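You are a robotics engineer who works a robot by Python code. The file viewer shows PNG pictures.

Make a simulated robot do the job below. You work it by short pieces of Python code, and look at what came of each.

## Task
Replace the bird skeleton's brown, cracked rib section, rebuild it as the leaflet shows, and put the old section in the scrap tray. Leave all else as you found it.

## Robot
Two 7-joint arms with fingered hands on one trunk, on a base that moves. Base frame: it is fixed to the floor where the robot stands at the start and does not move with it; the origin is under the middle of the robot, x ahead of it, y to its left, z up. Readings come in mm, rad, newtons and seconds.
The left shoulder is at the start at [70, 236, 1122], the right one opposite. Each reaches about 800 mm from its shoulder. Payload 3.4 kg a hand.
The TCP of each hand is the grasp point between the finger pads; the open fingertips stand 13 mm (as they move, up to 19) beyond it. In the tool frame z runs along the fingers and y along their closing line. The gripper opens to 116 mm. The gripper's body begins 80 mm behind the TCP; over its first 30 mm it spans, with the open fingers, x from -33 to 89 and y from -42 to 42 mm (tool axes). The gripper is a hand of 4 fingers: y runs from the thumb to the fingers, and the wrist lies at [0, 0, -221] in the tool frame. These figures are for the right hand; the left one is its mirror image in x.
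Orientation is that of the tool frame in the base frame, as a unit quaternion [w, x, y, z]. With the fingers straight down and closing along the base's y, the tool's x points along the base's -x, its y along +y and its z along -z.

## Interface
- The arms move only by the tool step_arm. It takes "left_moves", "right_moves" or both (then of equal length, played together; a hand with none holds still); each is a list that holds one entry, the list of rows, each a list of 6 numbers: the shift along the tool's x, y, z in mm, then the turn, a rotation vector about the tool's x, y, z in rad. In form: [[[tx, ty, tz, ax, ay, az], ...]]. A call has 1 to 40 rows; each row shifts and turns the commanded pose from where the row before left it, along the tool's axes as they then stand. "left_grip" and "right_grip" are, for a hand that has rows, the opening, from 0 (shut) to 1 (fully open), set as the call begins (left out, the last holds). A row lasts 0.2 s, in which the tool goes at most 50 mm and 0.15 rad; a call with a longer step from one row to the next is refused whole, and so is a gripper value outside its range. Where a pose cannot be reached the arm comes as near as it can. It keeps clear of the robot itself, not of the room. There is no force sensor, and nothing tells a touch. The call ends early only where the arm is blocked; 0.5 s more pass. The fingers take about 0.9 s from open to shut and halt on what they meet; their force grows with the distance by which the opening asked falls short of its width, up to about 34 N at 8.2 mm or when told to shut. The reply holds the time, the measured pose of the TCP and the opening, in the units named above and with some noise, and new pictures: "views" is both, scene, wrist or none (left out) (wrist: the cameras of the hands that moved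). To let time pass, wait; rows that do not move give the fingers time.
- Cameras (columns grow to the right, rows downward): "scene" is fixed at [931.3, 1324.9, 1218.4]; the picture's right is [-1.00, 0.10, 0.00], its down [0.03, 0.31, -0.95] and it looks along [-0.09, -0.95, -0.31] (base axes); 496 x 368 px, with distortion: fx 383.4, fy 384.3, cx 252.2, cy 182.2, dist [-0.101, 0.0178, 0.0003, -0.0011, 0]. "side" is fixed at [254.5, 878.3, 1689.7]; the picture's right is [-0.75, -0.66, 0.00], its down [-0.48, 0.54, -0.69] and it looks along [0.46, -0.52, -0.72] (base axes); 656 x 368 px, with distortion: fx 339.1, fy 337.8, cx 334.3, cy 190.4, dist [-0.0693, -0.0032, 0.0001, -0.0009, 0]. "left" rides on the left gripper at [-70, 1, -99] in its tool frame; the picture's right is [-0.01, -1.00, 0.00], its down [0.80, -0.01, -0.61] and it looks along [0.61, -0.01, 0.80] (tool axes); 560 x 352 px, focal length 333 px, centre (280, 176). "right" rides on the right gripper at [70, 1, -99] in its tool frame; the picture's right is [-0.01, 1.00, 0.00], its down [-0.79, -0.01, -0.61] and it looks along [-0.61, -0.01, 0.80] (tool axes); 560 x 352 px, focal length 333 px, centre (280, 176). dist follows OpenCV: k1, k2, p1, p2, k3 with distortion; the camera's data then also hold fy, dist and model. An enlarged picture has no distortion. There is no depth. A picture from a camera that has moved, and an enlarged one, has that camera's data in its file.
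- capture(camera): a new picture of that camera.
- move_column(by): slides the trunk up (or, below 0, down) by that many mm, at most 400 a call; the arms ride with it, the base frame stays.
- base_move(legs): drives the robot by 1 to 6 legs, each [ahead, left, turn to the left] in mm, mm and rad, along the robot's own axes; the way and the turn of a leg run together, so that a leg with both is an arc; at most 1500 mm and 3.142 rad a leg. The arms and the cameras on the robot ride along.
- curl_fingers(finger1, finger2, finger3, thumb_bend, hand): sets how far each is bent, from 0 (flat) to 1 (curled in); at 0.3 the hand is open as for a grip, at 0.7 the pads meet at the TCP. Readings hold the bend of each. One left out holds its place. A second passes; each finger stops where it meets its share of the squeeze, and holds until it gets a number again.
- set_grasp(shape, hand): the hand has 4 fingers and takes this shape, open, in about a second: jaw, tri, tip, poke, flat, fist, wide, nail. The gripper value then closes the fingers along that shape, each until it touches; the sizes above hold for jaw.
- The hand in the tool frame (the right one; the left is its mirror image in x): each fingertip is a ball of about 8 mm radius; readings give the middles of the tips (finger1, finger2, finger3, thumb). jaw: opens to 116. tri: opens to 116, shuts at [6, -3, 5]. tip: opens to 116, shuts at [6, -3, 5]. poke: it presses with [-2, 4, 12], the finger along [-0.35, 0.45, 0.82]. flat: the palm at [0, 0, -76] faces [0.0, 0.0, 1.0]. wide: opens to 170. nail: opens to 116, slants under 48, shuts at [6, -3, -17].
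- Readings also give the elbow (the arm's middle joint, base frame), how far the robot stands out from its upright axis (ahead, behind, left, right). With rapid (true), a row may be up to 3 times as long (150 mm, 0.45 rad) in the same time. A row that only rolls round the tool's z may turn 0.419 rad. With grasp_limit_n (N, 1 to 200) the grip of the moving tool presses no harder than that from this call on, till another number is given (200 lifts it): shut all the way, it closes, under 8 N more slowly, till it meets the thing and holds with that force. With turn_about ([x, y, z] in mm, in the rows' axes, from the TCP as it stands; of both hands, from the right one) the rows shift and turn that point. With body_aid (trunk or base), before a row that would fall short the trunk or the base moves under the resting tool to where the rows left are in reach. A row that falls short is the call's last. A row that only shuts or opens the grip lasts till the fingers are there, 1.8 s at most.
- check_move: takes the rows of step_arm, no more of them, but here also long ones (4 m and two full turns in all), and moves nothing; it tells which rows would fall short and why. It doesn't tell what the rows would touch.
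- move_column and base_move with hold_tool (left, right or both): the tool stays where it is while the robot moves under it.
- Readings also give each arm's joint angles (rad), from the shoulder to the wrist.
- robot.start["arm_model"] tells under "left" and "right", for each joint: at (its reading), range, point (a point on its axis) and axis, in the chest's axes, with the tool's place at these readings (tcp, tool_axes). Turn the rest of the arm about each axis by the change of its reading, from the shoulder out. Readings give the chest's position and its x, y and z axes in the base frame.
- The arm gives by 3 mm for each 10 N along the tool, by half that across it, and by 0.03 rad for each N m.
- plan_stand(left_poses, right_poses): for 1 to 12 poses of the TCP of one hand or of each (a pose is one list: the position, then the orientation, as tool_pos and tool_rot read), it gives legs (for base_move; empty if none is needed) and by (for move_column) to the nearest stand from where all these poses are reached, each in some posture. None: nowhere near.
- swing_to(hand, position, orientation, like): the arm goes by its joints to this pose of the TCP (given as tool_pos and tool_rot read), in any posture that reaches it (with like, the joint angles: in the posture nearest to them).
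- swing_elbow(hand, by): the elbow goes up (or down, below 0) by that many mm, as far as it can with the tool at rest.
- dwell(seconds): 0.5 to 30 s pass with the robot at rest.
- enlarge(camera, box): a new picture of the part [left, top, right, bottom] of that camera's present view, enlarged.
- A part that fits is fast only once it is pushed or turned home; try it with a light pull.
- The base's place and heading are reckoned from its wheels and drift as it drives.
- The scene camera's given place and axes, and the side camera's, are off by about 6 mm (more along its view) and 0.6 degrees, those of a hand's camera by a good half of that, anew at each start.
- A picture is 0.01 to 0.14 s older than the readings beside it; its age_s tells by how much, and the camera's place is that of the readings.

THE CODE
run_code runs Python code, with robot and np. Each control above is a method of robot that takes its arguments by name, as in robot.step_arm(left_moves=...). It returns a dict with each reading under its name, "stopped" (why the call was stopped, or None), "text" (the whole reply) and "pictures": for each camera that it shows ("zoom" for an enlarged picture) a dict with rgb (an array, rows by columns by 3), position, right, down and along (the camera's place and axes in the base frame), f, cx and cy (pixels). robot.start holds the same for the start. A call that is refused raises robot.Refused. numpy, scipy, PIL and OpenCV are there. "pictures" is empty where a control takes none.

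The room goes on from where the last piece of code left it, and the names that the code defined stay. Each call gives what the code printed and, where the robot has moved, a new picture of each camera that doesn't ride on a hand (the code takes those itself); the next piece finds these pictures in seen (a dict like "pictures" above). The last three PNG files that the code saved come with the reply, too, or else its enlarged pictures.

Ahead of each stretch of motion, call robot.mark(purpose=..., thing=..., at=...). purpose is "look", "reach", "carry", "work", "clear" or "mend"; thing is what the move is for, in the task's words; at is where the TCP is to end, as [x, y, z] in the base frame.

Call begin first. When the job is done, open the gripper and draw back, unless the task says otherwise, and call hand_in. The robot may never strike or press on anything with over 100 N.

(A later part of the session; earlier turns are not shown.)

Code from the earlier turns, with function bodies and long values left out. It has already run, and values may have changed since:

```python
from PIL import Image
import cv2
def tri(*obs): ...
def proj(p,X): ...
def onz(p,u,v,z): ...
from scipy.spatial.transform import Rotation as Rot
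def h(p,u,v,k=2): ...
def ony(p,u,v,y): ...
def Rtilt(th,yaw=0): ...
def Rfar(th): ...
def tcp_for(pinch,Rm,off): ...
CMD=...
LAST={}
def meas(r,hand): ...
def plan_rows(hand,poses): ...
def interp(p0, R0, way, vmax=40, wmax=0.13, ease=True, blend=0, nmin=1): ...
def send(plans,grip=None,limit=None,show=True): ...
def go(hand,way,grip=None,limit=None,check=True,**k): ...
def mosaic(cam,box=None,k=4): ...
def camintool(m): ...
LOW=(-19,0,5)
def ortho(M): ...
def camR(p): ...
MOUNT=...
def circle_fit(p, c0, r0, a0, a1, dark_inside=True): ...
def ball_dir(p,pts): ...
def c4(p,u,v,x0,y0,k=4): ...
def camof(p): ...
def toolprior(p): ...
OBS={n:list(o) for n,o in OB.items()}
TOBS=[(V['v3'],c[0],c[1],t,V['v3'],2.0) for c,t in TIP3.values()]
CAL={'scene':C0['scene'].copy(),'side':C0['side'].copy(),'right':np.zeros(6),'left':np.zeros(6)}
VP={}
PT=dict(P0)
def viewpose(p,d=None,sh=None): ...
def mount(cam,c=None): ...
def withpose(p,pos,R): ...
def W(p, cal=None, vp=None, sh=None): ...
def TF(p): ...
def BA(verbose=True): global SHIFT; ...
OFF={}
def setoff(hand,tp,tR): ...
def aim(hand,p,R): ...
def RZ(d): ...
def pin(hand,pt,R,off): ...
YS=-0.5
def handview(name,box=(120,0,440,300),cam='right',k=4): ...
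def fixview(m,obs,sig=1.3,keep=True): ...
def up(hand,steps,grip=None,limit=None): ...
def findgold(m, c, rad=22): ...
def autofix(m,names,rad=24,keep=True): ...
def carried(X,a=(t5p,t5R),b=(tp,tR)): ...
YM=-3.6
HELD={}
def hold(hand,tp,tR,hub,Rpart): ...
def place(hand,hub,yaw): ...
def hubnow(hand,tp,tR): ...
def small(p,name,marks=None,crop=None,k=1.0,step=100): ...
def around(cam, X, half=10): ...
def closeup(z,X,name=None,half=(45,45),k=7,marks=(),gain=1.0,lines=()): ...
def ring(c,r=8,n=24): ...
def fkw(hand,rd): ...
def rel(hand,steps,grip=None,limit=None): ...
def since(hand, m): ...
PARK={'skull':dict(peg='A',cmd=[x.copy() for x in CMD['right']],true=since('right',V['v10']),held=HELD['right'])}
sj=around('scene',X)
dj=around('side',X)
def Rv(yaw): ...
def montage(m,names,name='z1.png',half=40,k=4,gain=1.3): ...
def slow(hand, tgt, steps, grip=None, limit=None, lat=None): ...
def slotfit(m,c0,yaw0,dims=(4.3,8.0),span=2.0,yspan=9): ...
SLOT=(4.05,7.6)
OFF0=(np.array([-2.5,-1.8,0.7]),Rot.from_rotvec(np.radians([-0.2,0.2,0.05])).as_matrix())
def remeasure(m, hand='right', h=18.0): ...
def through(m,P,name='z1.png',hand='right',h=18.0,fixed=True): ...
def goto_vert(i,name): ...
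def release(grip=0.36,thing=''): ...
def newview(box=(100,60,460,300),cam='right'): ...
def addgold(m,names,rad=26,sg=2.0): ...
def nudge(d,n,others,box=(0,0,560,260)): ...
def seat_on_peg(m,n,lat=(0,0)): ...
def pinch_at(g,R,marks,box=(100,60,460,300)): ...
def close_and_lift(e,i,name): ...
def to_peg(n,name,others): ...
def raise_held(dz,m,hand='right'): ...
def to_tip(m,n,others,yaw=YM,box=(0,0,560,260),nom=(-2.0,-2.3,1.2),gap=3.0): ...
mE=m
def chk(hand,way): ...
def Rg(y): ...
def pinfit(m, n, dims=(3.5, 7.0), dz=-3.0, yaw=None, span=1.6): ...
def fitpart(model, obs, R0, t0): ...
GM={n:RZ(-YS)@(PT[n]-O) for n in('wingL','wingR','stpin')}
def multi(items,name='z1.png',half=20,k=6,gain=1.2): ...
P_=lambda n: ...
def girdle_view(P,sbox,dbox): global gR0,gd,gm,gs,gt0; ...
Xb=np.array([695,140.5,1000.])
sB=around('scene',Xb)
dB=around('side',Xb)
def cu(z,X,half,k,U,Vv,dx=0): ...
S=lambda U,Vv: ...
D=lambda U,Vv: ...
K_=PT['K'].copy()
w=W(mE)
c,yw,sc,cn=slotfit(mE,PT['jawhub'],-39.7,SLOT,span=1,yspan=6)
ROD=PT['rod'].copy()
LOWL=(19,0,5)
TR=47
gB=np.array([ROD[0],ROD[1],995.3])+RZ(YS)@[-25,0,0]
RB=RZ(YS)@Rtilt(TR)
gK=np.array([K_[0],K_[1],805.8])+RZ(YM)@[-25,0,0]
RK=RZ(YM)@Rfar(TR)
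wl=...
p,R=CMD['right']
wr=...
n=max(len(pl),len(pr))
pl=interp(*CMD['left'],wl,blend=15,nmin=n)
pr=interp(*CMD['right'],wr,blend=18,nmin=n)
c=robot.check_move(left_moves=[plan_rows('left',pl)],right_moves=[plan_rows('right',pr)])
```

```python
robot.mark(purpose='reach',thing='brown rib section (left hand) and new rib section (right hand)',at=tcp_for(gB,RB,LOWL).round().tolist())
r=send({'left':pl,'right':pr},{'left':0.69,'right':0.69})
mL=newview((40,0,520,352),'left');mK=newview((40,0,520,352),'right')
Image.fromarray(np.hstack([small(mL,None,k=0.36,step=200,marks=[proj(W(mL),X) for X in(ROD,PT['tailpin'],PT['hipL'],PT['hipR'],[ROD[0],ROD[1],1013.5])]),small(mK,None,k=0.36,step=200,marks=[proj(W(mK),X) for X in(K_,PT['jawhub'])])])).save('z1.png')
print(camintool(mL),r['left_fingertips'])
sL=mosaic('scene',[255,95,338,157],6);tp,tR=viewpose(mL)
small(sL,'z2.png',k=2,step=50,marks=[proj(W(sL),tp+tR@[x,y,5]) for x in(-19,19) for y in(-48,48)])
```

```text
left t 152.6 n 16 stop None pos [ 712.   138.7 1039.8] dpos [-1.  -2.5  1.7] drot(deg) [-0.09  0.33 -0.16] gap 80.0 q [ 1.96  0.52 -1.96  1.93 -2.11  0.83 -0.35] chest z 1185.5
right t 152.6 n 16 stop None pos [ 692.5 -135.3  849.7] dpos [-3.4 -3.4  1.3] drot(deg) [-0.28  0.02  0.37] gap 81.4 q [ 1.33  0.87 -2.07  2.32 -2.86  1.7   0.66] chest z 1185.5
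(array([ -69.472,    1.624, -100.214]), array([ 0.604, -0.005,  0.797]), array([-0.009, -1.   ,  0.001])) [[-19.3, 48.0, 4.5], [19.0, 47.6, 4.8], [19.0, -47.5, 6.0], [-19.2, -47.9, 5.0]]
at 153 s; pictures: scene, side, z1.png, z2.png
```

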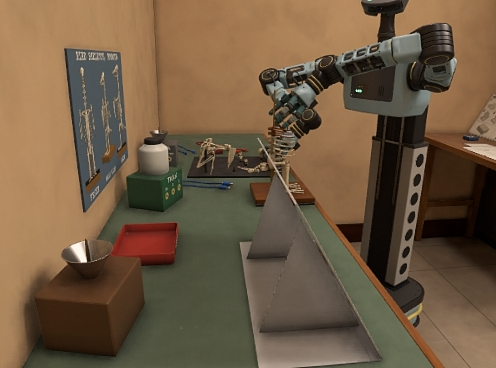

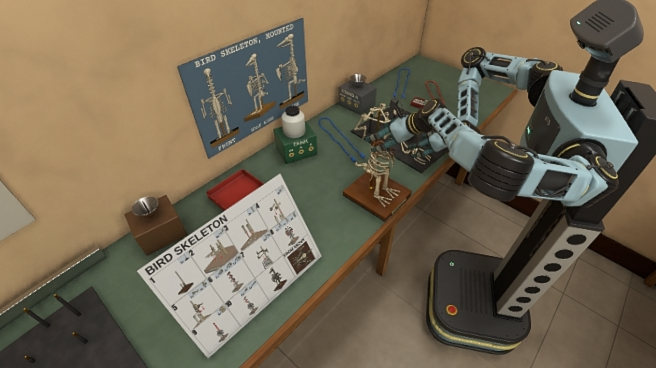

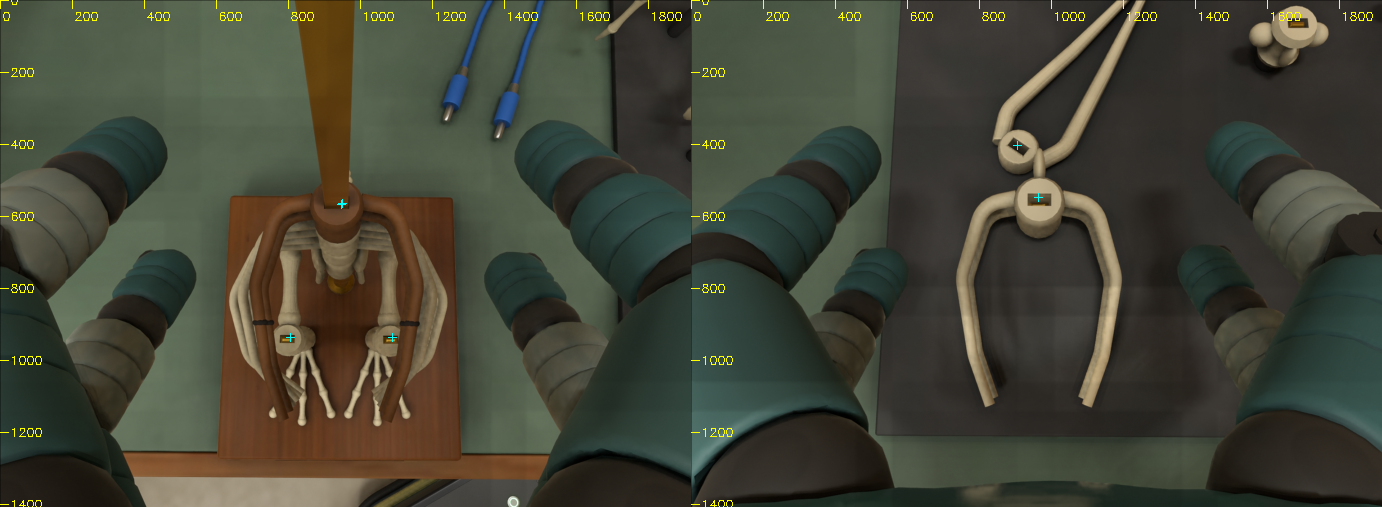

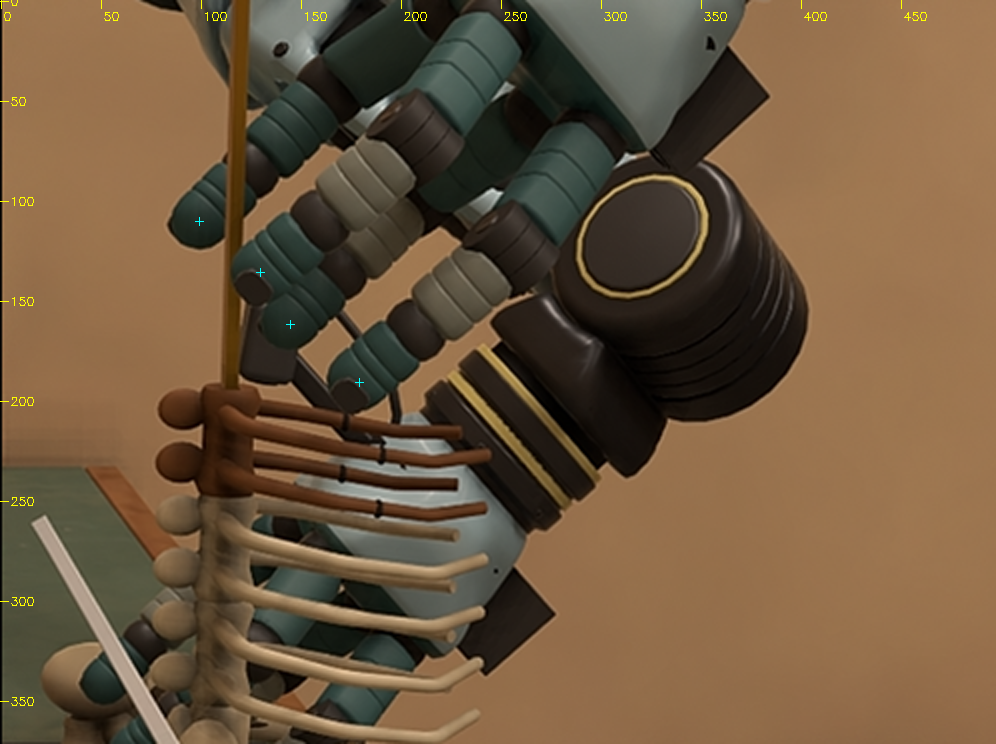

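```python
allp=[]
for n,c0,r0,a0,a1,t in[('a',(368,420),95,-110,40,(-19,48,5)),('b',(1528,430),95,140,290,(-19,-48,5)),('c',(468,770),76,-90,40,(19,48,5)),('d',(1422,778),76,140,270,(19,-48,5))]:
    pts=circle_fit(mL,c0,r0,a0,a1);allp+=list(pts[::4]);c,ang=ball_dir(mL,pts);allp.append(c);TOBS.append((mL,c[0],c[1],t,mL,2.5));print(n,c.round(1),round(8/np.sin(ang),1))
OBS['crackLU']=[(sB,)+S(368,207)[1:],(dB,)+D(840,255)[1:],(mL,731,896,2.5)];OBS['crackRU']=[(sB,)+S(313,157)[1:],(dB,)+D(997,125)[1:],(mL,1139,898,2.5)]
g=findgold(mL,(795,941),16);OBS['hipL'].append((mL,g[0],g[1],2.0));print(g)
for uv,t in[((197,441/2),(-19,-48,5)),((718,765/2),(19,48,5))]: pass
TOBS.append(h(sL,197,220)+((-19,-48,5),mL,1.2));TOBS.append(h(sL,717,382)+((19,48,5),mL,1.2)) if False else None
TOBS.pop()
for uv,t in[((197,220),(-19,-48,5)),((358,382),(19,48,5)),((260,273),(-19,48,5)),((288,322),(19,-48,5))]: TOBS.append((sL,uv[0]/2-.25,uv[1]/2-.25,t,mL,1.2))
tp,tR=viewpose(mK);c,yw,sc,cn=slotfit(mK,K_,YM,SLOT,span=1.6,yspan=3);uv=proj(W(mK),c);OBS['K'].append((mK,uv[0],uv[1],1.3));print(c,yw,sc)
BA(False);print(CAL['left'][:3],np.degrees(CAL['left'][3:]),VP[mL['view']],VP[mK['view']]);K_=PT['K'].copy();ROD=PT['rod'].copy()
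small(mL,'z1.png',k=0.55,crop=(250,250,1700,1250),marks=allp+[proj(W(mL),X) for X in(PT['crackLU'],PT['crackRU'],PT['hipL'],[ROD[0],ROD[1],1013.5],gB+[0,26.2,7],gB+[0,-26.2,7])])
tp,tR=viewpose(mL);setoff('left',tp,tR);print(tp+tR@LOWL-gB,OFF['left'][0])
tp,tR=viewpose(mK);setoff('right',tp,tR);gK=np.array([K_[0],K_[1],K_[2]-18.5])+RZ(YM)@[-25,0,0];print(tp+tR@LOW-gK,OFF['right'][0])
chk('right',[pin('right',gK,RK,LOW)]);chk('left',[pin('left',gB,RB,LOWL),pin('left',gB+[0,0,160],RB,LOWL)])
```

```text
a [362.3 421.9] 124.8
b [1530.6  432.7] 123.1
c [460.6 770.5] 141.6
d [1428.2  777.6] 140.4
[796.06 943.63]
[ 708.501 -134.895  824.286] -3.989096964004145 16.17947006225586
[1.566 0.804 4.142] [ 0.106 -0.012 -0.037] [ 0.261 -0.104  0.047 -0.    -0.     0.   ] [ 0.334  0.183  0.088  0.    -0.     0.   ]
[ 0.236 -1.605 27.532] [-1.191 -2.114  1.993]
[ 0.124 -1.152 26.234] [-2.588 -2.883  0.781]
every row is in reach
every row is in reach
at 153 s; pictures: scene, side, z1.png
```

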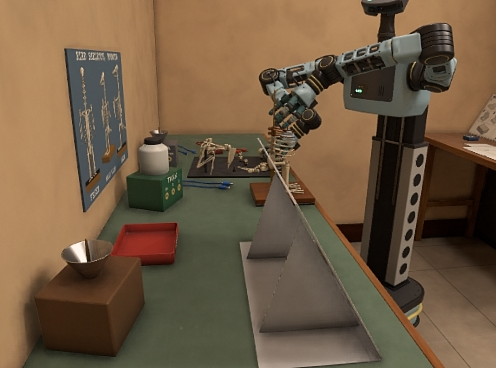

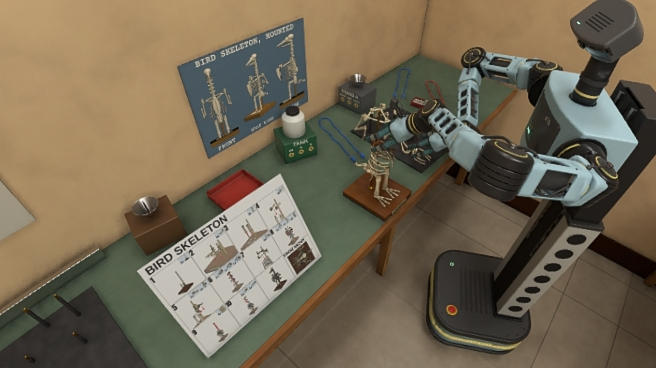

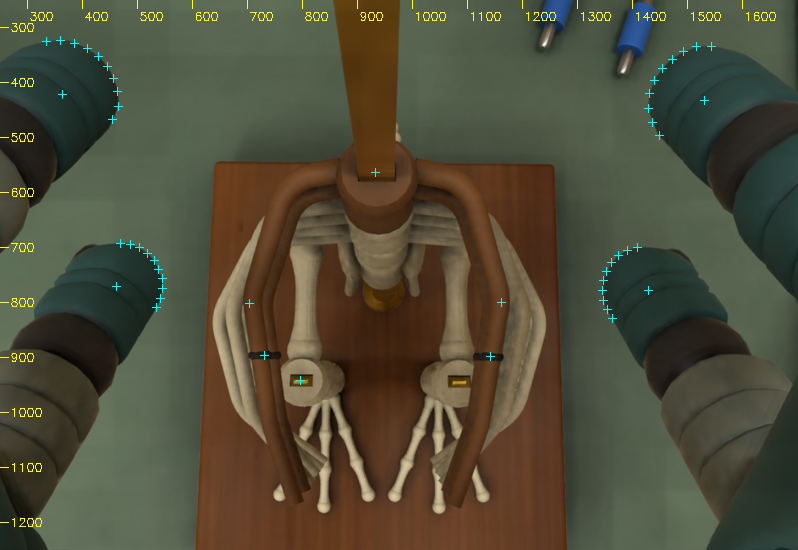

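```python
def slowposes(hand,tgt,steps,lat=None):
    p,R=CMD[hand];f=np.cumsum(steps)/np.sum(steps);g=f if lat is None else np.cumsum(lat)/np.sum(lat);rv=Rot.from_matrix(R.T@tgt[1]).as_rotvec();d=tgt[0]-p
    return [(p+d*[b,b,a],R@Rot.from_rotvec(rv*b).as_matrix()) for a,b in zip(f,g)]
OFF['left']=(np.array([-1.3,-1.7,1.4]),OFF['left'][1]);OFF['right']=(np.array([-2.5,-2.5,0.8]),OFF['right'][1])
st,lt=[5,8,7,4,2],[2,2,1,0,0]
r=send({'left':slowposes('left',pin('left',gB,RB,LOWL),st,lt),'right':slowposes('right',pin('right',gK,RK,LOW),st,lt)})
mL2=newview((100,60,460,330),'left');mK2=newview((100,60,460,330),'right')
mL2['prior']=since('left',mL);mK2['prior']=since('right',mK)
tp,tR=viewpose(mK2);c,yw,sc,cn=slotfit(mK2,K_,YM,SLOT,span=1.6,yspan=3);uv=proj(W(mK2),c);tp,tR=fixview(mK2,[('K',uv[0],uv[1])]);print('right',tp+tR@LOW-gK,sc)
tp,tR=viewpose(mL2);print('left',tp+tR@LOWL-gB)
Image.fromarray(np.hstack([small(mL2,None,k=0.42,step=200,marks=[proj(W(mL2),X) for X in(PT['crackLU'],PT['crackRU'],[ROD[0],ROD[1],1013.5])]),small(mK2,None,k=0.42,step=200,marks=[proj(W(mK2),K_)])])).save('z1.png')
s=around('scene',gB);closeup(s,gB,'z2.png',half=(90,45),k=5,marks=[tp+tR@[19,y,5] for y in(-48,48)]+[gB+[0,48,0],gB-[0,48,0]])
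```

```text
left t 154.2 n 5 stop None pos [ 710.8  139.8 1011.6] dpos [-2.  -2.6  0.4] drot(deg) [-0.12  0.58 -0.27] gap 80.0 q [ 1.9   0.52 -1.99  1.93 -2.21  0.81 -0.29] chest z 1184.8
right t 154.2 n 5 stop None pos [ 693.1 -133.   823.2] dpos [-2.7 -1.8  1.1] drot(deg) [-0.36 -0.18  0.04] gap 81.4 q [ 1.35  0.8  -2.17  2.24 -2.86  1.66  0.75] chest z 1184.8
view v66 dev [1.01 0.42 0.28] [-0. -0.  0.] res px [-0.2 -0.3] 
   true-cmd [-1.69 -3.01 -0.99] [-0.55 -0.02  0.17]
right [ 0.824 -0.56  -1.802] 20.608692169189453
left [-1.156 -1.016 -1.439]
at 154 s; pictures: scene, side, z1.png, z2.png
```

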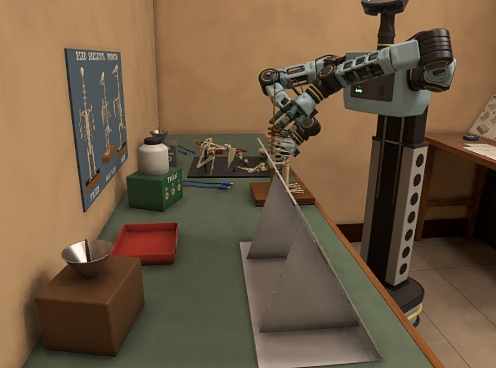

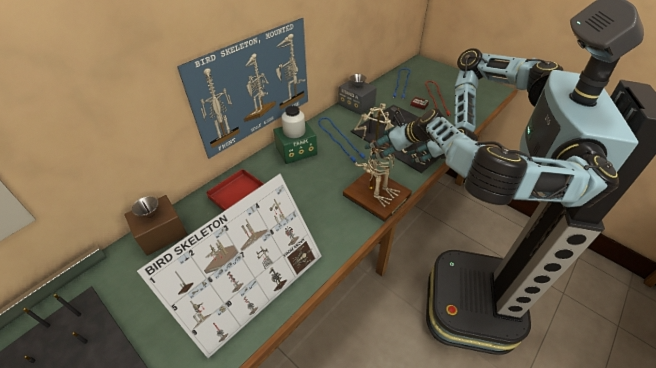

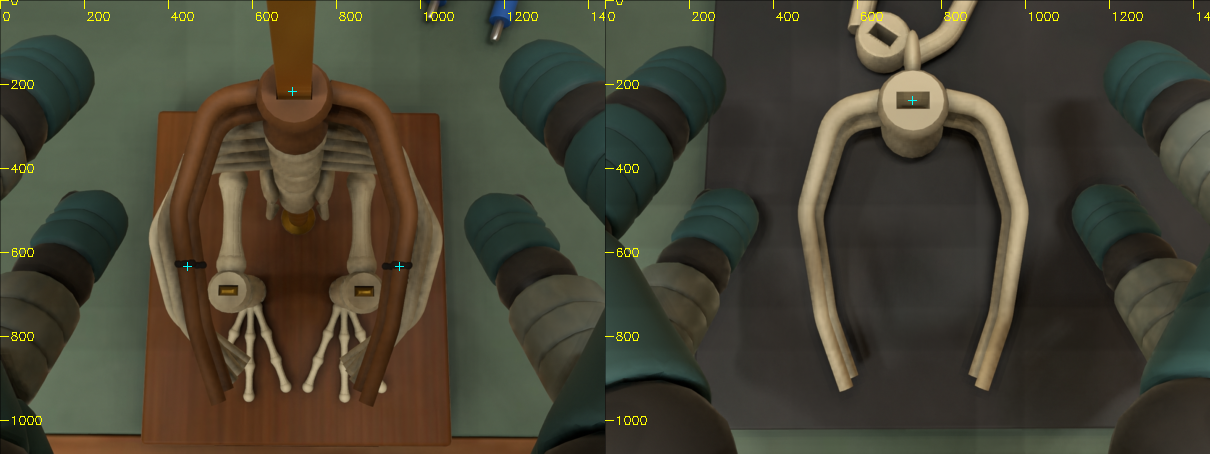

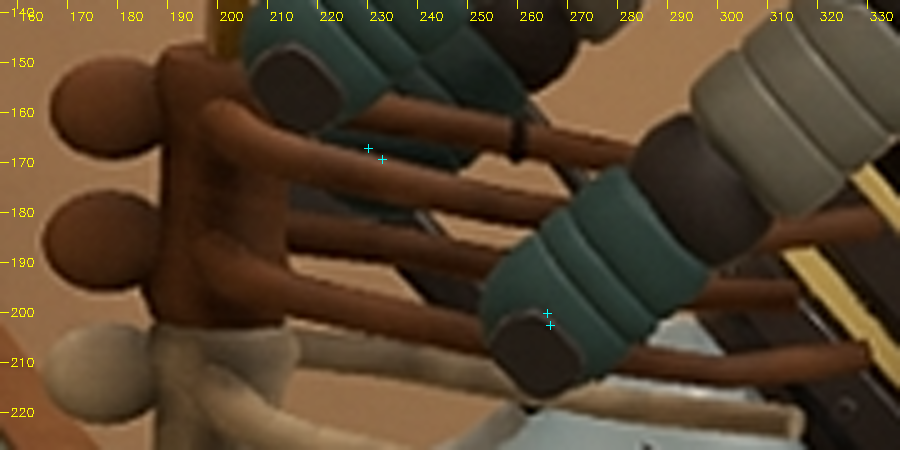

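```python
pL,RL=CMD['left'];pR,RR=CMD['right']
r=send({'left':[(pL+[0.8,0.6,0.5],RL)]*8,'right':[(pR+[-0.6,0.4,1.0],RR)]*8},{'left':0.33,'right':0.33},limit=8)
print(r['left_fingertips'],r['right_fingertips'])
mL3=newview((100,60,460,330),'left');mK3=newview((100,60,460,330),'right')
Image.fromarray(np.hstack([small(x,None,k=0.42,step=200) for x in(mL3,mK3)])).save('z1.png')
s=around('scene',gB);closeup(s,gB,'z2.png',half=(90,45),k=4)
```

```text
left t 156.4 n 8 stop None pos [ 710.7  141.3 1013.7] dpos [-2.9 -1.7  2. ] drot(deg) [-0.12  0.58 -0.27] gap 38.9 q [ 1.91  0.52 -1.98  1.93 -2.2   0.81 -0.29] chest z 1184.8
right t 156.4 n 8 stop None pos [ 692.1 -133.5  824.9] dpos [-3.1 -2.7  1.8] drot(deg) [-0.41 -0.17  0.14] gap 39.3 q [ 1.35  0.8  -2.17  2.24 -2.86  1.66  0.75] chest z 1184.8
[[-18.8, 26.9, 4.7], [19.1, 30.7, 6.1], [18.8, -31.2, 5.6], [-18.5, -26.6, 5.2]] [[18.6, 27.5, 5.2], [-18.9, 30.7, 5.4], [-18.9, -31.2, 5.0], [19.1, -27.0, 5.0]]
at 156 s; pictures: scene, side, z1.png, z2.png
```

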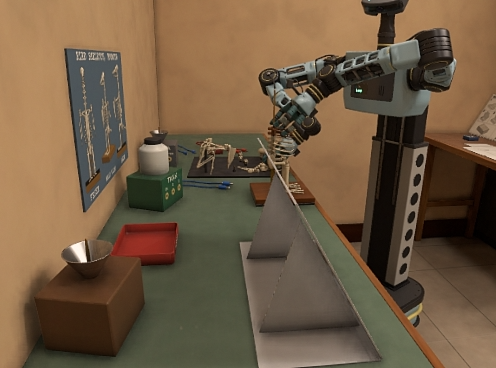

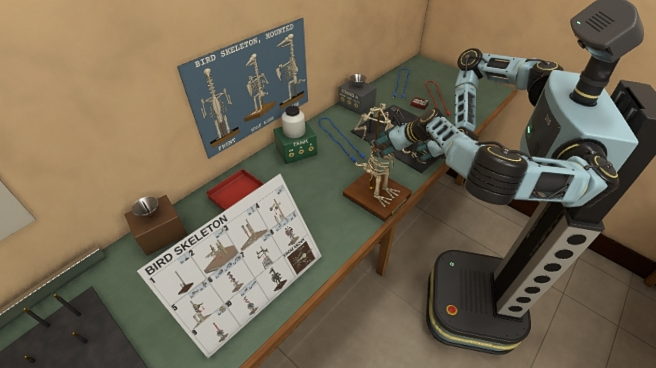

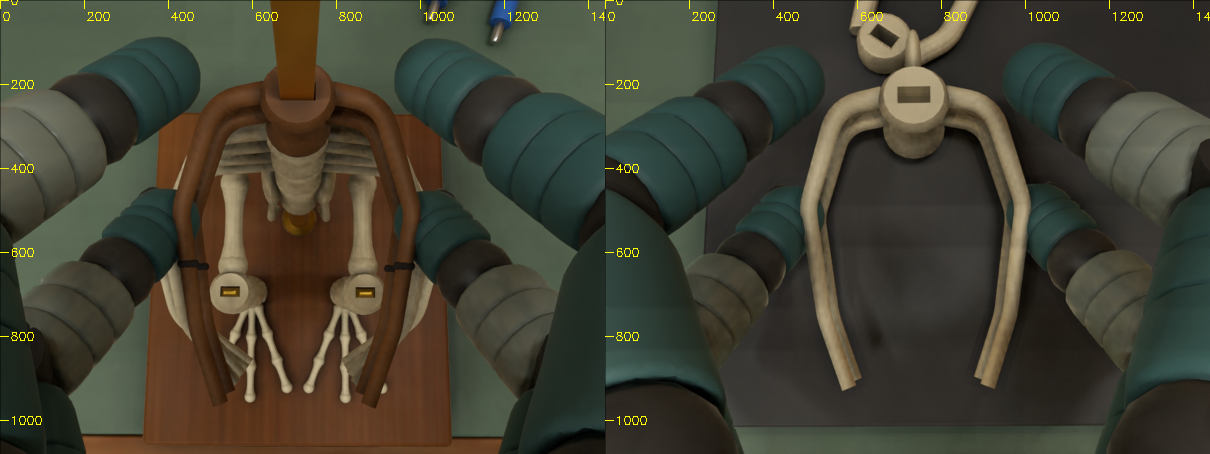

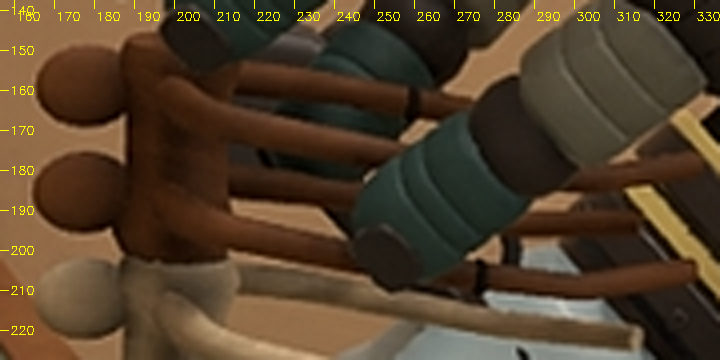

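```python
robot.mark(purpose='work',thing='brown rib section (slide it off the rod); new rib section off its peg',at=[712,141,1172])
pL,RL=CMD['left'];pR,RR=CMD['right'];zz=np.cumsum([2,3,6,8,7,4])
r=send({'left':[(pL+[0,0,z],RL) for z in zz],'right':[(pR+[0,0,z],RR) for z in zz]})
print(r['left_fingertips'],r['right_fingertips'])
mL4=newview((100,60,460,330),'left');mK4=newview((100,60,460,330),'right')
Image.fromarray(np.hstack([small(x,None,k=0.42,step=200) for x in(mL4,mK4)])).save('z1.png')
s=mosaic('scene',[245,100,328,185],6);small(s,'z2.png',k=1.4)
```

```text
left t 158.3 n 6 stop None pos [ 711.4  141.6 1045.1] dpos [-2.2 -1.4  3.4] drot(deg) [-0.12  0.06 -0.27] gap 39.4 q [ 1.96  0.54 -1.95  1.94 -2.11  0.83 -0.35] chest z 1185.2
right t 158.3 n 6 stop None pos [ 694.3 -134.3  851.2] dpos [-0.9 -3.5 -1.9] drot(deg) [-0.41 -0.17  0.14] gap 38.6 q [ 1.4   0.84 -2.14  2.32 -2.82  1.7   0.71] chest z 1185.2
[[-18.8, 26.9, 4.7], [19.4, 30.9, 4.6], [19.1, -29.8, 4.8], [-18.5, -26.6, 5.2]] [[18.6, 27.5, 5.2], [-19.3, 30.6, 5.0], [-18.7, -29.6, 5.1], [19.1, -27.0, 5.0]]
at 158 s; pictures: scene, side, z1.png, z2.png
```

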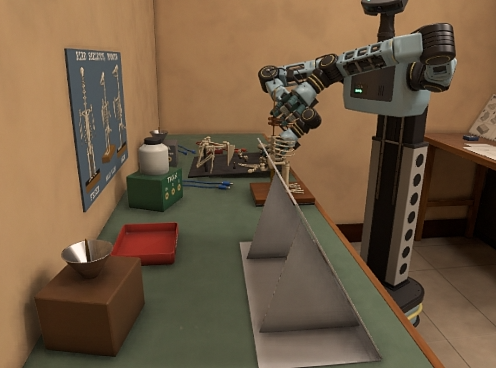

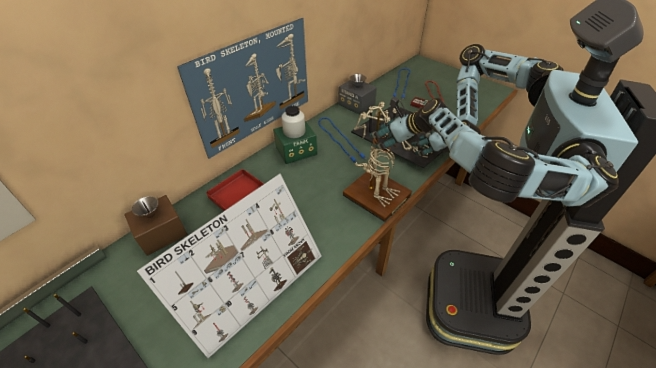

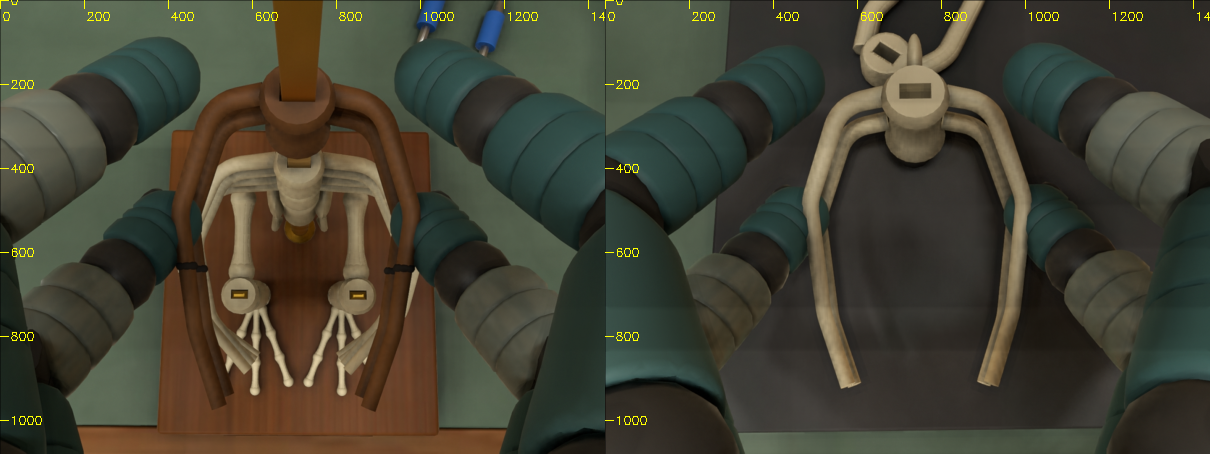

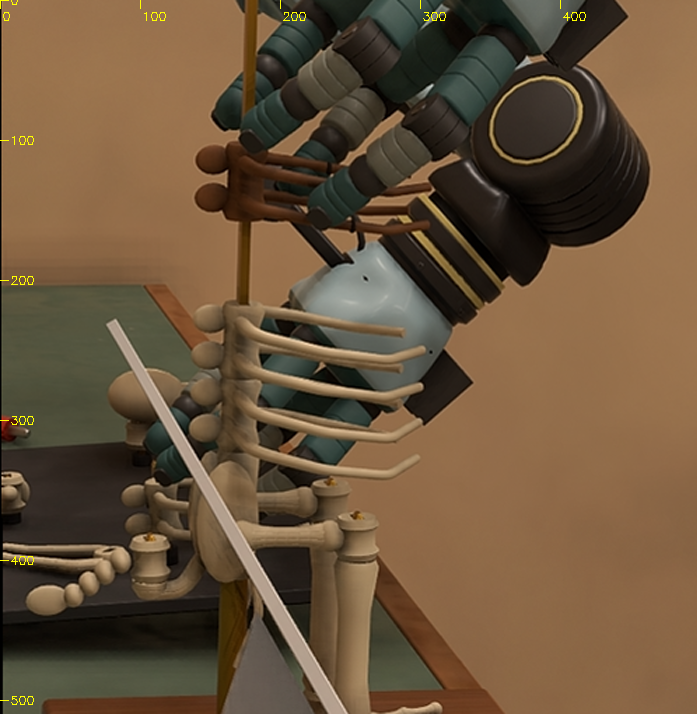

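```python
s=mosaic('scene',[180,125,290,190],6);small(s,'z1.png',k=1.6)
d=mosaic('side',[345,95,455,180],6);small(d,'z2.png',k=1.3)
```

```text
at 158 s; pictures: z1.png, z2.png
```

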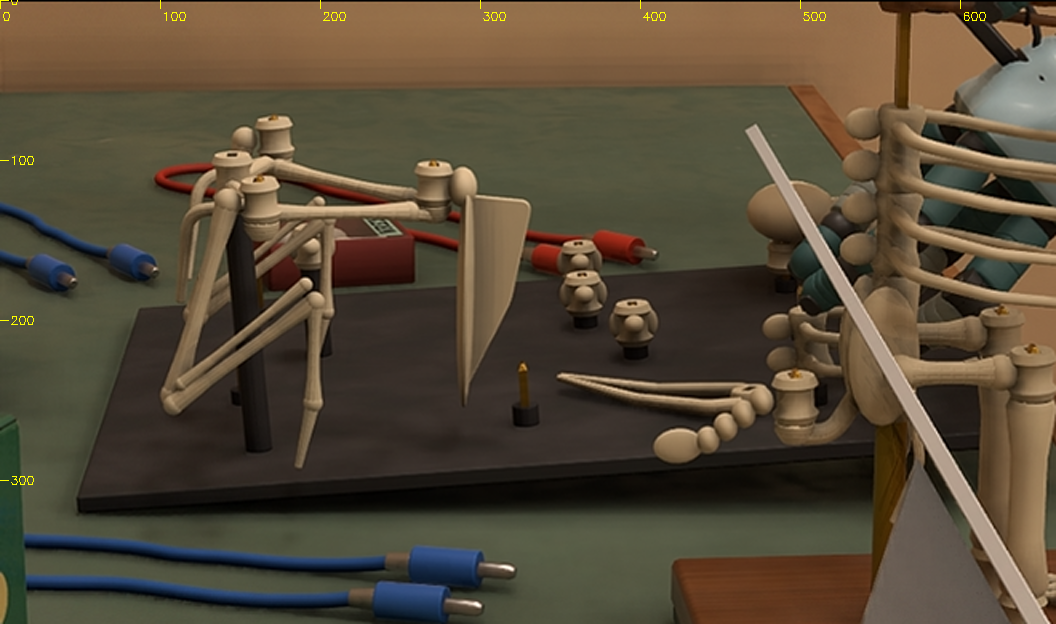

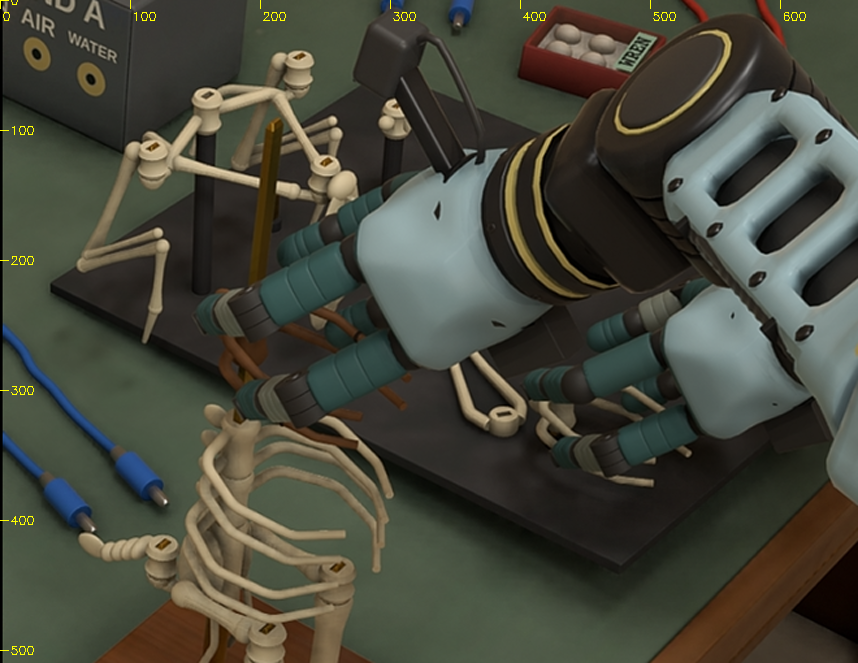

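```python
robot.mark(purpose='mend',thing='mat lifted by the new rib section (set it down)',at=[692,-133,823])
r=rel('right',[[0,0,-z] for z in(3,6,7,6,4,3,2,1)])
r=rel('right',[[0,0,0]],grip=0.52)
mK5=newview((40,0,520,352),'right');print(r['right_fingertips'])
small(mK5,'z1.png',k=0.45,step=200,marks=[proj(W(mK5),X) for X in(K_,PT['jawhub'],PT['E'])])
s=mosaic('scene',[180,125,290,190],6);small(s,'z2.png',k=1.6,marks=[proj(W(s),PT[n]) for n in('F','J','E','matFL','matFR','jawtip2','K')])
```

```text
right t 160.5 n 8 stop None pos [ 692.2 -132.6  821.3] dpos [-3.  -1.8  0.2] drot(deg) [-0.3  -0.18  0.19] gap 38.6 q [ 1.34  0.8  -2.16  2.23 -2.87  1.66  0.75] chest z 1184.3
right t 163.0 n 1 stop None pos [ 692.8 -133.3  820.7] dpos [-2.4 -2.5 -0.4] drot(deg) [-0.46 -0.07 -0.01] gap 59.1 q [ 1.34  0.8  -2.16  2.23 -2.87  1.66  0.75] chest z 1184.2
[[19.1, 37.7, 4.8], [-19.2, 37.5, 4.2], [-19.1, -37.3, 4.8], [18.5, -38.5, 5.1]]
at 163 s; pictures: scene, side, z1.png, z2.png
```

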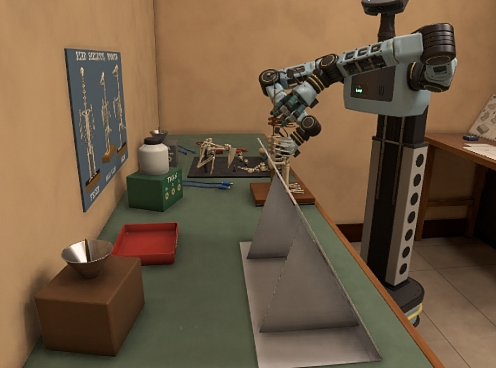

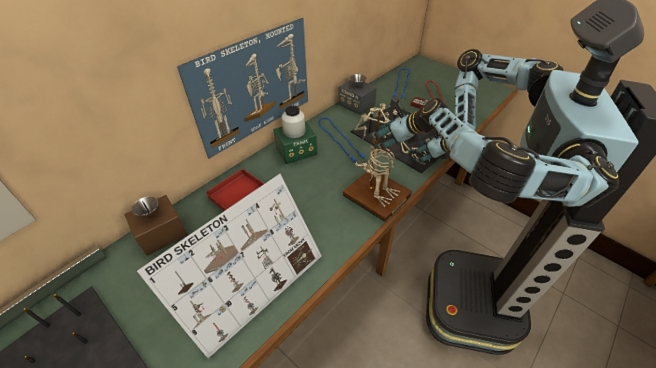

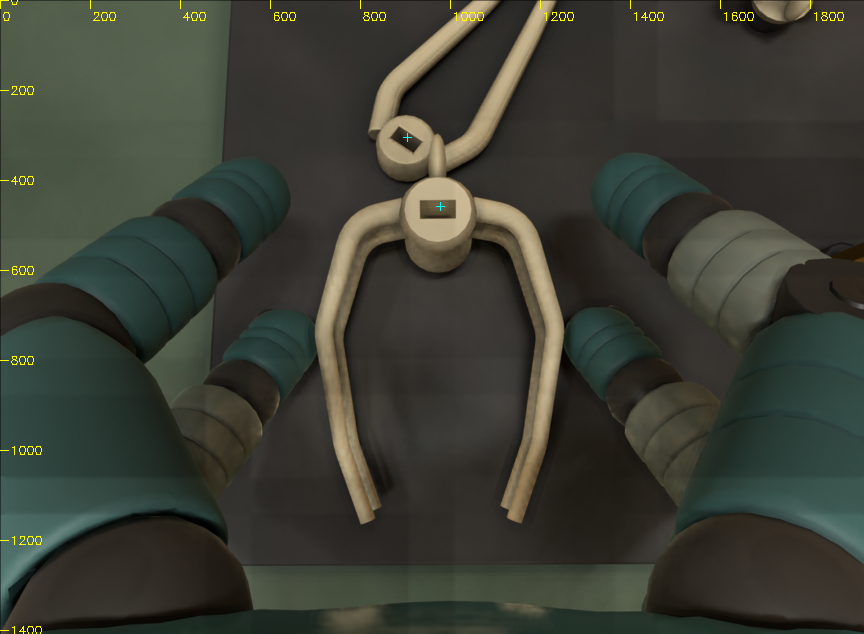

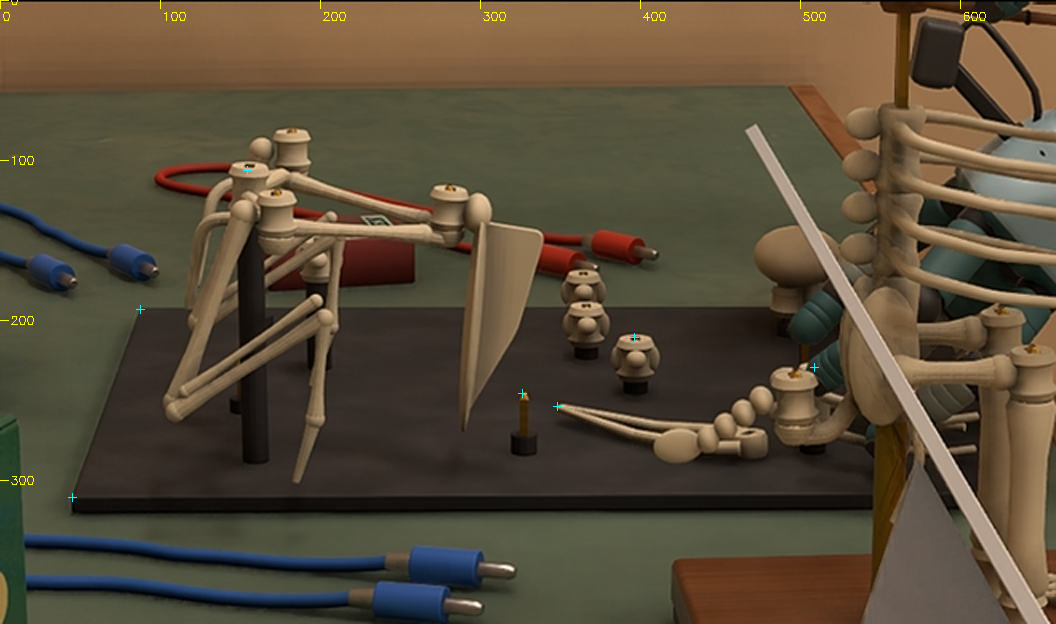

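```python
def ribmeas(m):
    im=m['rgb'].astype(np.float32);mask=((im[...,0]-im[...,2]>28)&(im[...,0]>95)&(im[...,0]>im[...,1]))
    n,lb,stats,_=cv2.connectedComponentsWithStats(mask.astype(np.uint8))
    v0=int(m['cy']+52);cxx=int(m['cx']+12);out={}
    rows=range(v0-40,v0+20);L=[];Rr=[]
    for v in rows:
        xs=np.where(mask[v,cxx-300:cxx+300])[0]+cxx-300;L.append(xs.min());Rr.append(xs.max())
    out['apexW']=int(max(Rr)-min(L));out['mid']=(max(Rr)+min(L))/2-m['cx']
    sub=mask[v0+300:v0+440,cxx-220:cxx+220];ys,xs=np.where(sub)
    for nm,sel in(('tipL',xs<220),('tipR',xs>=220)):
        y=ys[sel].max();out[nm]=(round(xs[sel][ys[sel]>=y-3].mean()+cxx-220-m['cx'],1),round(y+v0+300-m['cy'],1))
    tp,tR=viewpose(m);c,yw,sc,cn=slotfit(m,onz(W(m),cxx,m['cy']-238,tp[2]+2),YM,SLOT,span=2.4,yspan=3);uv=proj(W(m),c);out['slot']=(round(uv[0]-m['cx'],1),round(uv[1]-m['cy'],1),round(sc))
    return out
for nm,x in(('open',mK2),('shut',mK3),('lifted',mK4),('open again',mK5)):
    try: print(nm,ribmeas(x),'fk z',fkw('right',x['reading'])[0].round(1))
    except Exception as ex: print(nm,ex)
```

```text
open {'apexW': 548, 'mid': np.float64(12.5), 'tipL': (np.float64(-159.1), np.float64(466.5)), 'tipR': (np.float64(185.8), np.float64(463.5)), 'slot': (np.float64(11.5), np.float64(-227.3), 19)} fk z [ 690.6 -134.3  823.4]
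shut {'apexW': 545, 'mid': np.float64(18.0), 'tipL': (np.float64(-153.5), np.float64(463.5)), 'tipR': (np.float64(200.3), np.float64(457.5)), 'slot': (np.float64(13.3), np.float64(-240.7), 23)} fk z [ 691.4 -134.2  825.3]
lifted {'apexW': 541, 'mid': np.float64(20.0), 'tipL': (np.float64(-153.2), np.float64(459.5)), 'tipR': (np.float64(201.0), np.float64(453.5)), 'slot': (np.float64(16.0), np.float64(-249.7), 24)} fk z [ 690.7 -135.5  853.8]
open again {'apexW': 552, 'mid': np.float64(15.5), 'tipL': (np.float64(-155.7), np.float64(458.5)), 'tipR': (np.float64(191.4), np.float64(455.5)), 'slot': (np.float64(11.1), np.float64(-240.6), 16)} fk z [ 690.  -132.6  822.1]
at 163 s; pictures: none, as the robot has not moved
```

```python
robot.mark(purpose='mend',thing='new rib section (grip it level and draw it off its peg)',at=[692,-133,850])
p,R=CMD['right']
r=send({'right':[(p+[0.4,-0.4,1.2],R)]*7},{'right':0.30},limit=20);print(r['right_fingertips'])
m=newview((100,60,460,330));print('shut',ribmeas(m),fkw('right',r)[0].round(1));mK6=m
r=up('right',[1.5,1.5,2]);print(r['right_fingertips'])
m=newview((100,60,460,330));print('lift',ribmeas(m),fkw('right',r)[0].round(1));mK7=m
s=mosaic('scene',[225,150,308,185],6);small(s,'z2.png',k=2,marks=[proj(W(s),PT[n]) for n in('F','E','jawtip2','K','jawhub')])
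```

```text
right t 165.0 n 7 stop None pos [ 691.8 -132.3  822.9] dpos [-3.8 -1.1  0.6] drot(deg) [-0.35 -0.07  0.29] gap 37.2 q [ 1.34  0.8  -2.16  2.24 -2.86  1.66  0.74] chest z 1184.2
[[18.8, 25.6, 3.3], [-19.4, 29.3, 5.8], [-19.0, -31.1, 5.3], [19.2, -25.1, 5.7]]
shut {'apexW': 545, 'mid': np.float64(16.0), 'tipL': (np.float64(-148.0), np.float64(455.5)), 'tipR': (np.float64(201.6), np.float64(445.5)), 'slot': (np.float64(9.5), np.float64(-247.4), 21)} [ 690.4 -132.5  823.8]
right t 166.3 n 3 stop None pos [ 692.5 -134.   826.5] dpos [-3.1 -2.8 -0.8] drot(deg) [-0.35  0.08  0.04] gap 37.1 q [ 1.35  0.81 -2.16  2.25 -2.86  1.66  0.74] chest z 1185.6
[[18.8, 25.6, 3.3], [-18.7, 30.4, 4.9], [-19.2, -30.6, 5.3], [19.2, -25.1, 5.7]]
lift {'apexW': 542, 'mid': np.float64(13.5), 'tipL': (np.float64(-156.3), np.float64(453.5)), 'tipR': (np.float64(193.7), np.float64(445.5)), 'slot': (np.float64(9.1), np.float64(-250.9), 23)} [ 690.6 -134.6  828.2]
at 166 s; pictures: scene, side, z2.png
```

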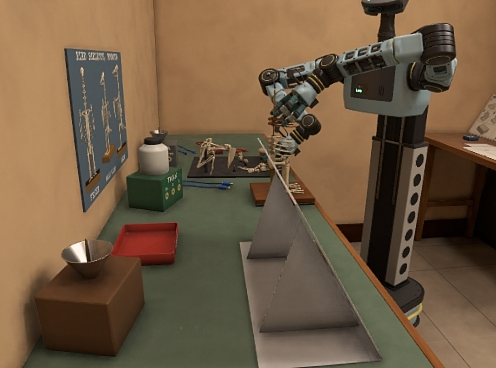

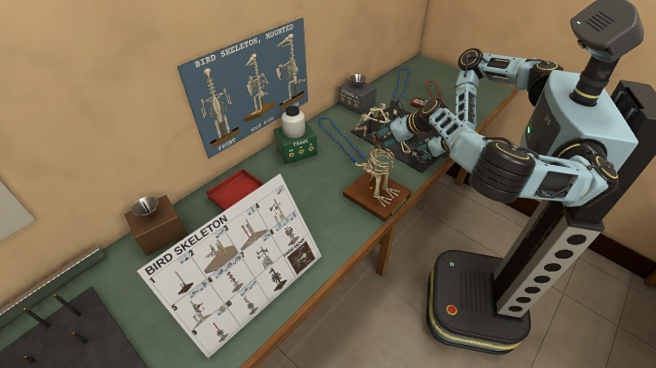

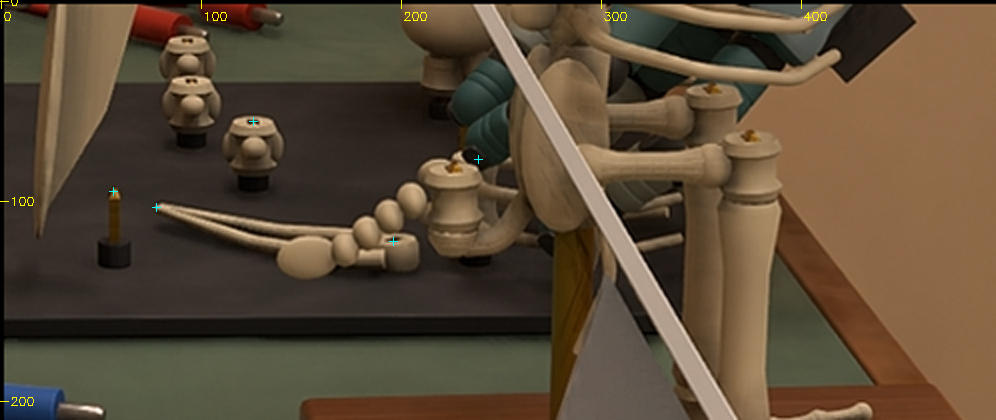

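```python
import inspect
np.set_printoptions(suppress=True,precision=2,linewidth=160)
for k,v in PT.items(): print(k,np.round(v,1),end='; ')
print()
print('CMD',CMD);print('OFF',OFF);print('HELD',HELD);print('PARK',PARK);print('GM',GM)
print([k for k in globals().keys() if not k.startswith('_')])
print(LAST['text'] if isinstance(LAST,dict) and 'text' in LAST else LAST.keys())
```

```text
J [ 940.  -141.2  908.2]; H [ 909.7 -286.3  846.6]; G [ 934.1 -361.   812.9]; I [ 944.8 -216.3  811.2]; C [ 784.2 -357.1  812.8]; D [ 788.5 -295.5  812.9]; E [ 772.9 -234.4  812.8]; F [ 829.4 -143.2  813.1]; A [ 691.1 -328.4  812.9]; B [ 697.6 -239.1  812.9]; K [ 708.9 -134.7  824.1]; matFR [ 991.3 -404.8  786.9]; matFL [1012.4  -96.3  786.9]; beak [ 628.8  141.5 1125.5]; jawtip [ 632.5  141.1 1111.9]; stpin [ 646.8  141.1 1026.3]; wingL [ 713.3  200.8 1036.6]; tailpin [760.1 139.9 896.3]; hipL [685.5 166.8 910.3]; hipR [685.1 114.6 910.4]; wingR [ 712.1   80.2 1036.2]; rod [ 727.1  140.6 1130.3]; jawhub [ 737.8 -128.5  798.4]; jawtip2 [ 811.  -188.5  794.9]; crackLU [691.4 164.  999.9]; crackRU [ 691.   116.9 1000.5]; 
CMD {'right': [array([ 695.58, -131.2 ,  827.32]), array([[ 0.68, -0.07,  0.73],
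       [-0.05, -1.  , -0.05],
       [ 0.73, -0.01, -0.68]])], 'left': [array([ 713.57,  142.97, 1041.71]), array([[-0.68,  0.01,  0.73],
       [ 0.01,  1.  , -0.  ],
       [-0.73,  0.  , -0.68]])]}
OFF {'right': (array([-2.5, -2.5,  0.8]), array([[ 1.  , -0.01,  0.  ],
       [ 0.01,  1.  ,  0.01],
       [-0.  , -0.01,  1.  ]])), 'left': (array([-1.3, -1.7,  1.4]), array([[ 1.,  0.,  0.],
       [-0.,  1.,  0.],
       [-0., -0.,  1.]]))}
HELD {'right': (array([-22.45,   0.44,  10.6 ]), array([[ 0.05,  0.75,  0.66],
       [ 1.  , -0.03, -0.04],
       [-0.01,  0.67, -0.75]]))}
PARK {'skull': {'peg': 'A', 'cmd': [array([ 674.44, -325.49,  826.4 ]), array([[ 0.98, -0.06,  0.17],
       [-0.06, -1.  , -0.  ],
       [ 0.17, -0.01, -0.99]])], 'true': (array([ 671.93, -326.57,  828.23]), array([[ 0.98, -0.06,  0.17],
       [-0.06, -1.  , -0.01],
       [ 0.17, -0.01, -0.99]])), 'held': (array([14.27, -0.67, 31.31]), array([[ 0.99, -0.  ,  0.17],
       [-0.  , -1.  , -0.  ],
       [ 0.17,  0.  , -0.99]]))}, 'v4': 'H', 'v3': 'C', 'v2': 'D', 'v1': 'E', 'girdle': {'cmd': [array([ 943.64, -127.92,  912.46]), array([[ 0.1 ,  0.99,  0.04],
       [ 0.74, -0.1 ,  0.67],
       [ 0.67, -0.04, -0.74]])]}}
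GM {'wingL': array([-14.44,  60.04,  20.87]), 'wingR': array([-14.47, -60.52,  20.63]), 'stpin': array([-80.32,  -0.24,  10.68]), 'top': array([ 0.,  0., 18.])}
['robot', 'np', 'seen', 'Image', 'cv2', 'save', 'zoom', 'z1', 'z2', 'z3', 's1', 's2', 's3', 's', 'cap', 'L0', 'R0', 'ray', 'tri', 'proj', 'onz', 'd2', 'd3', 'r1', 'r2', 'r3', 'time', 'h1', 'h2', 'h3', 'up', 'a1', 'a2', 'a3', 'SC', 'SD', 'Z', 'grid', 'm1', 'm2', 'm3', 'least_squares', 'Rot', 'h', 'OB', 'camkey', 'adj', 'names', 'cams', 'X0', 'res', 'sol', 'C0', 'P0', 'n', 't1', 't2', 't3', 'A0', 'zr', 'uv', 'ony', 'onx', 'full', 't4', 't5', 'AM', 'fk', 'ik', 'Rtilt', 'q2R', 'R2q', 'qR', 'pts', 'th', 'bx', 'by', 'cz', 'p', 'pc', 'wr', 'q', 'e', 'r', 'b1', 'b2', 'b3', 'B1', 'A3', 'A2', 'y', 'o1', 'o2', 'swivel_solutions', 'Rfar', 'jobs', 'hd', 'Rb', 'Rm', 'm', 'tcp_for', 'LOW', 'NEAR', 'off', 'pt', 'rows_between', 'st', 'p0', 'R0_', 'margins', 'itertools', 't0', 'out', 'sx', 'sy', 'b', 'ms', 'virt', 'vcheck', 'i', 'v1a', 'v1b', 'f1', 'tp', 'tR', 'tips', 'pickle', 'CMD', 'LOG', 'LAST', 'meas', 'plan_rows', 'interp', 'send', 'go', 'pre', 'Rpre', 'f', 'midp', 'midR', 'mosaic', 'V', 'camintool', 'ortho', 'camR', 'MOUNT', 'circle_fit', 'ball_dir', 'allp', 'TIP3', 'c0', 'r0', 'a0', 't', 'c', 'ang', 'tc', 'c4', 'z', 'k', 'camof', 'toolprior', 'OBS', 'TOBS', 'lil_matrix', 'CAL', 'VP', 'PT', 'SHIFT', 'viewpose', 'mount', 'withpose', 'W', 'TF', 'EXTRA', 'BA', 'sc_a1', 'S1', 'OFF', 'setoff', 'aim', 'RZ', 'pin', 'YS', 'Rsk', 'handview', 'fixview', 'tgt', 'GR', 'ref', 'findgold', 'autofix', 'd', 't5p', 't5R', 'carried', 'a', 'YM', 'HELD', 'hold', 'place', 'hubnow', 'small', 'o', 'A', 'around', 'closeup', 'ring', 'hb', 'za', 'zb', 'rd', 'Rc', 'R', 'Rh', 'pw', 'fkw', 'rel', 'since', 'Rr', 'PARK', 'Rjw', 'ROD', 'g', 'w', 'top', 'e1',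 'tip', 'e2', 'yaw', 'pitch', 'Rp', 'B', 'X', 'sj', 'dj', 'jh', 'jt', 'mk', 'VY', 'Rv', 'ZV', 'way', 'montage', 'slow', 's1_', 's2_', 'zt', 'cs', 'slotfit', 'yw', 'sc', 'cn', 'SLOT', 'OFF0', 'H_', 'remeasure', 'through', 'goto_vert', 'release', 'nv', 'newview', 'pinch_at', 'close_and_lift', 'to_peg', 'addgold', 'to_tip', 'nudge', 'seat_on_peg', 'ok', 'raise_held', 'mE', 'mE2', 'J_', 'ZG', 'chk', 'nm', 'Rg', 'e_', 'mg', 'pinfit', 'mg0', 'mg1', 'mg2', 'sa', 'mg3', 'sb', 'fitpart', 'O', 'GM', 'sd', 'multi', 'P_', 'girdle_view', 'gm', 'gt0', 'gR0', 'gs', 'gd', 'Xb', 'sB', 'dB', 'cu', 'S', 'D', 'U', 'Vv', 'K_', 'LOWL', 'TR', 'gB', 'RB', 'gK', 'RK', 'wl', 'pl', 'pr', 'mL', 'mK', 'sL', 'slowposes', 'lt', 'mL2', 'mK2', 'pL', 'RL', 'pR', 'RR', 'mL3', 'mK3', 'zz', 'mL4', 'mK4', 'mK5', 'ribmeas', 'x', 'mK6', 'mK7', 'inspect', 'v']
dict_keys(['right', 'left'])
at 166 s; pictures: none, as the robot has not moved
```

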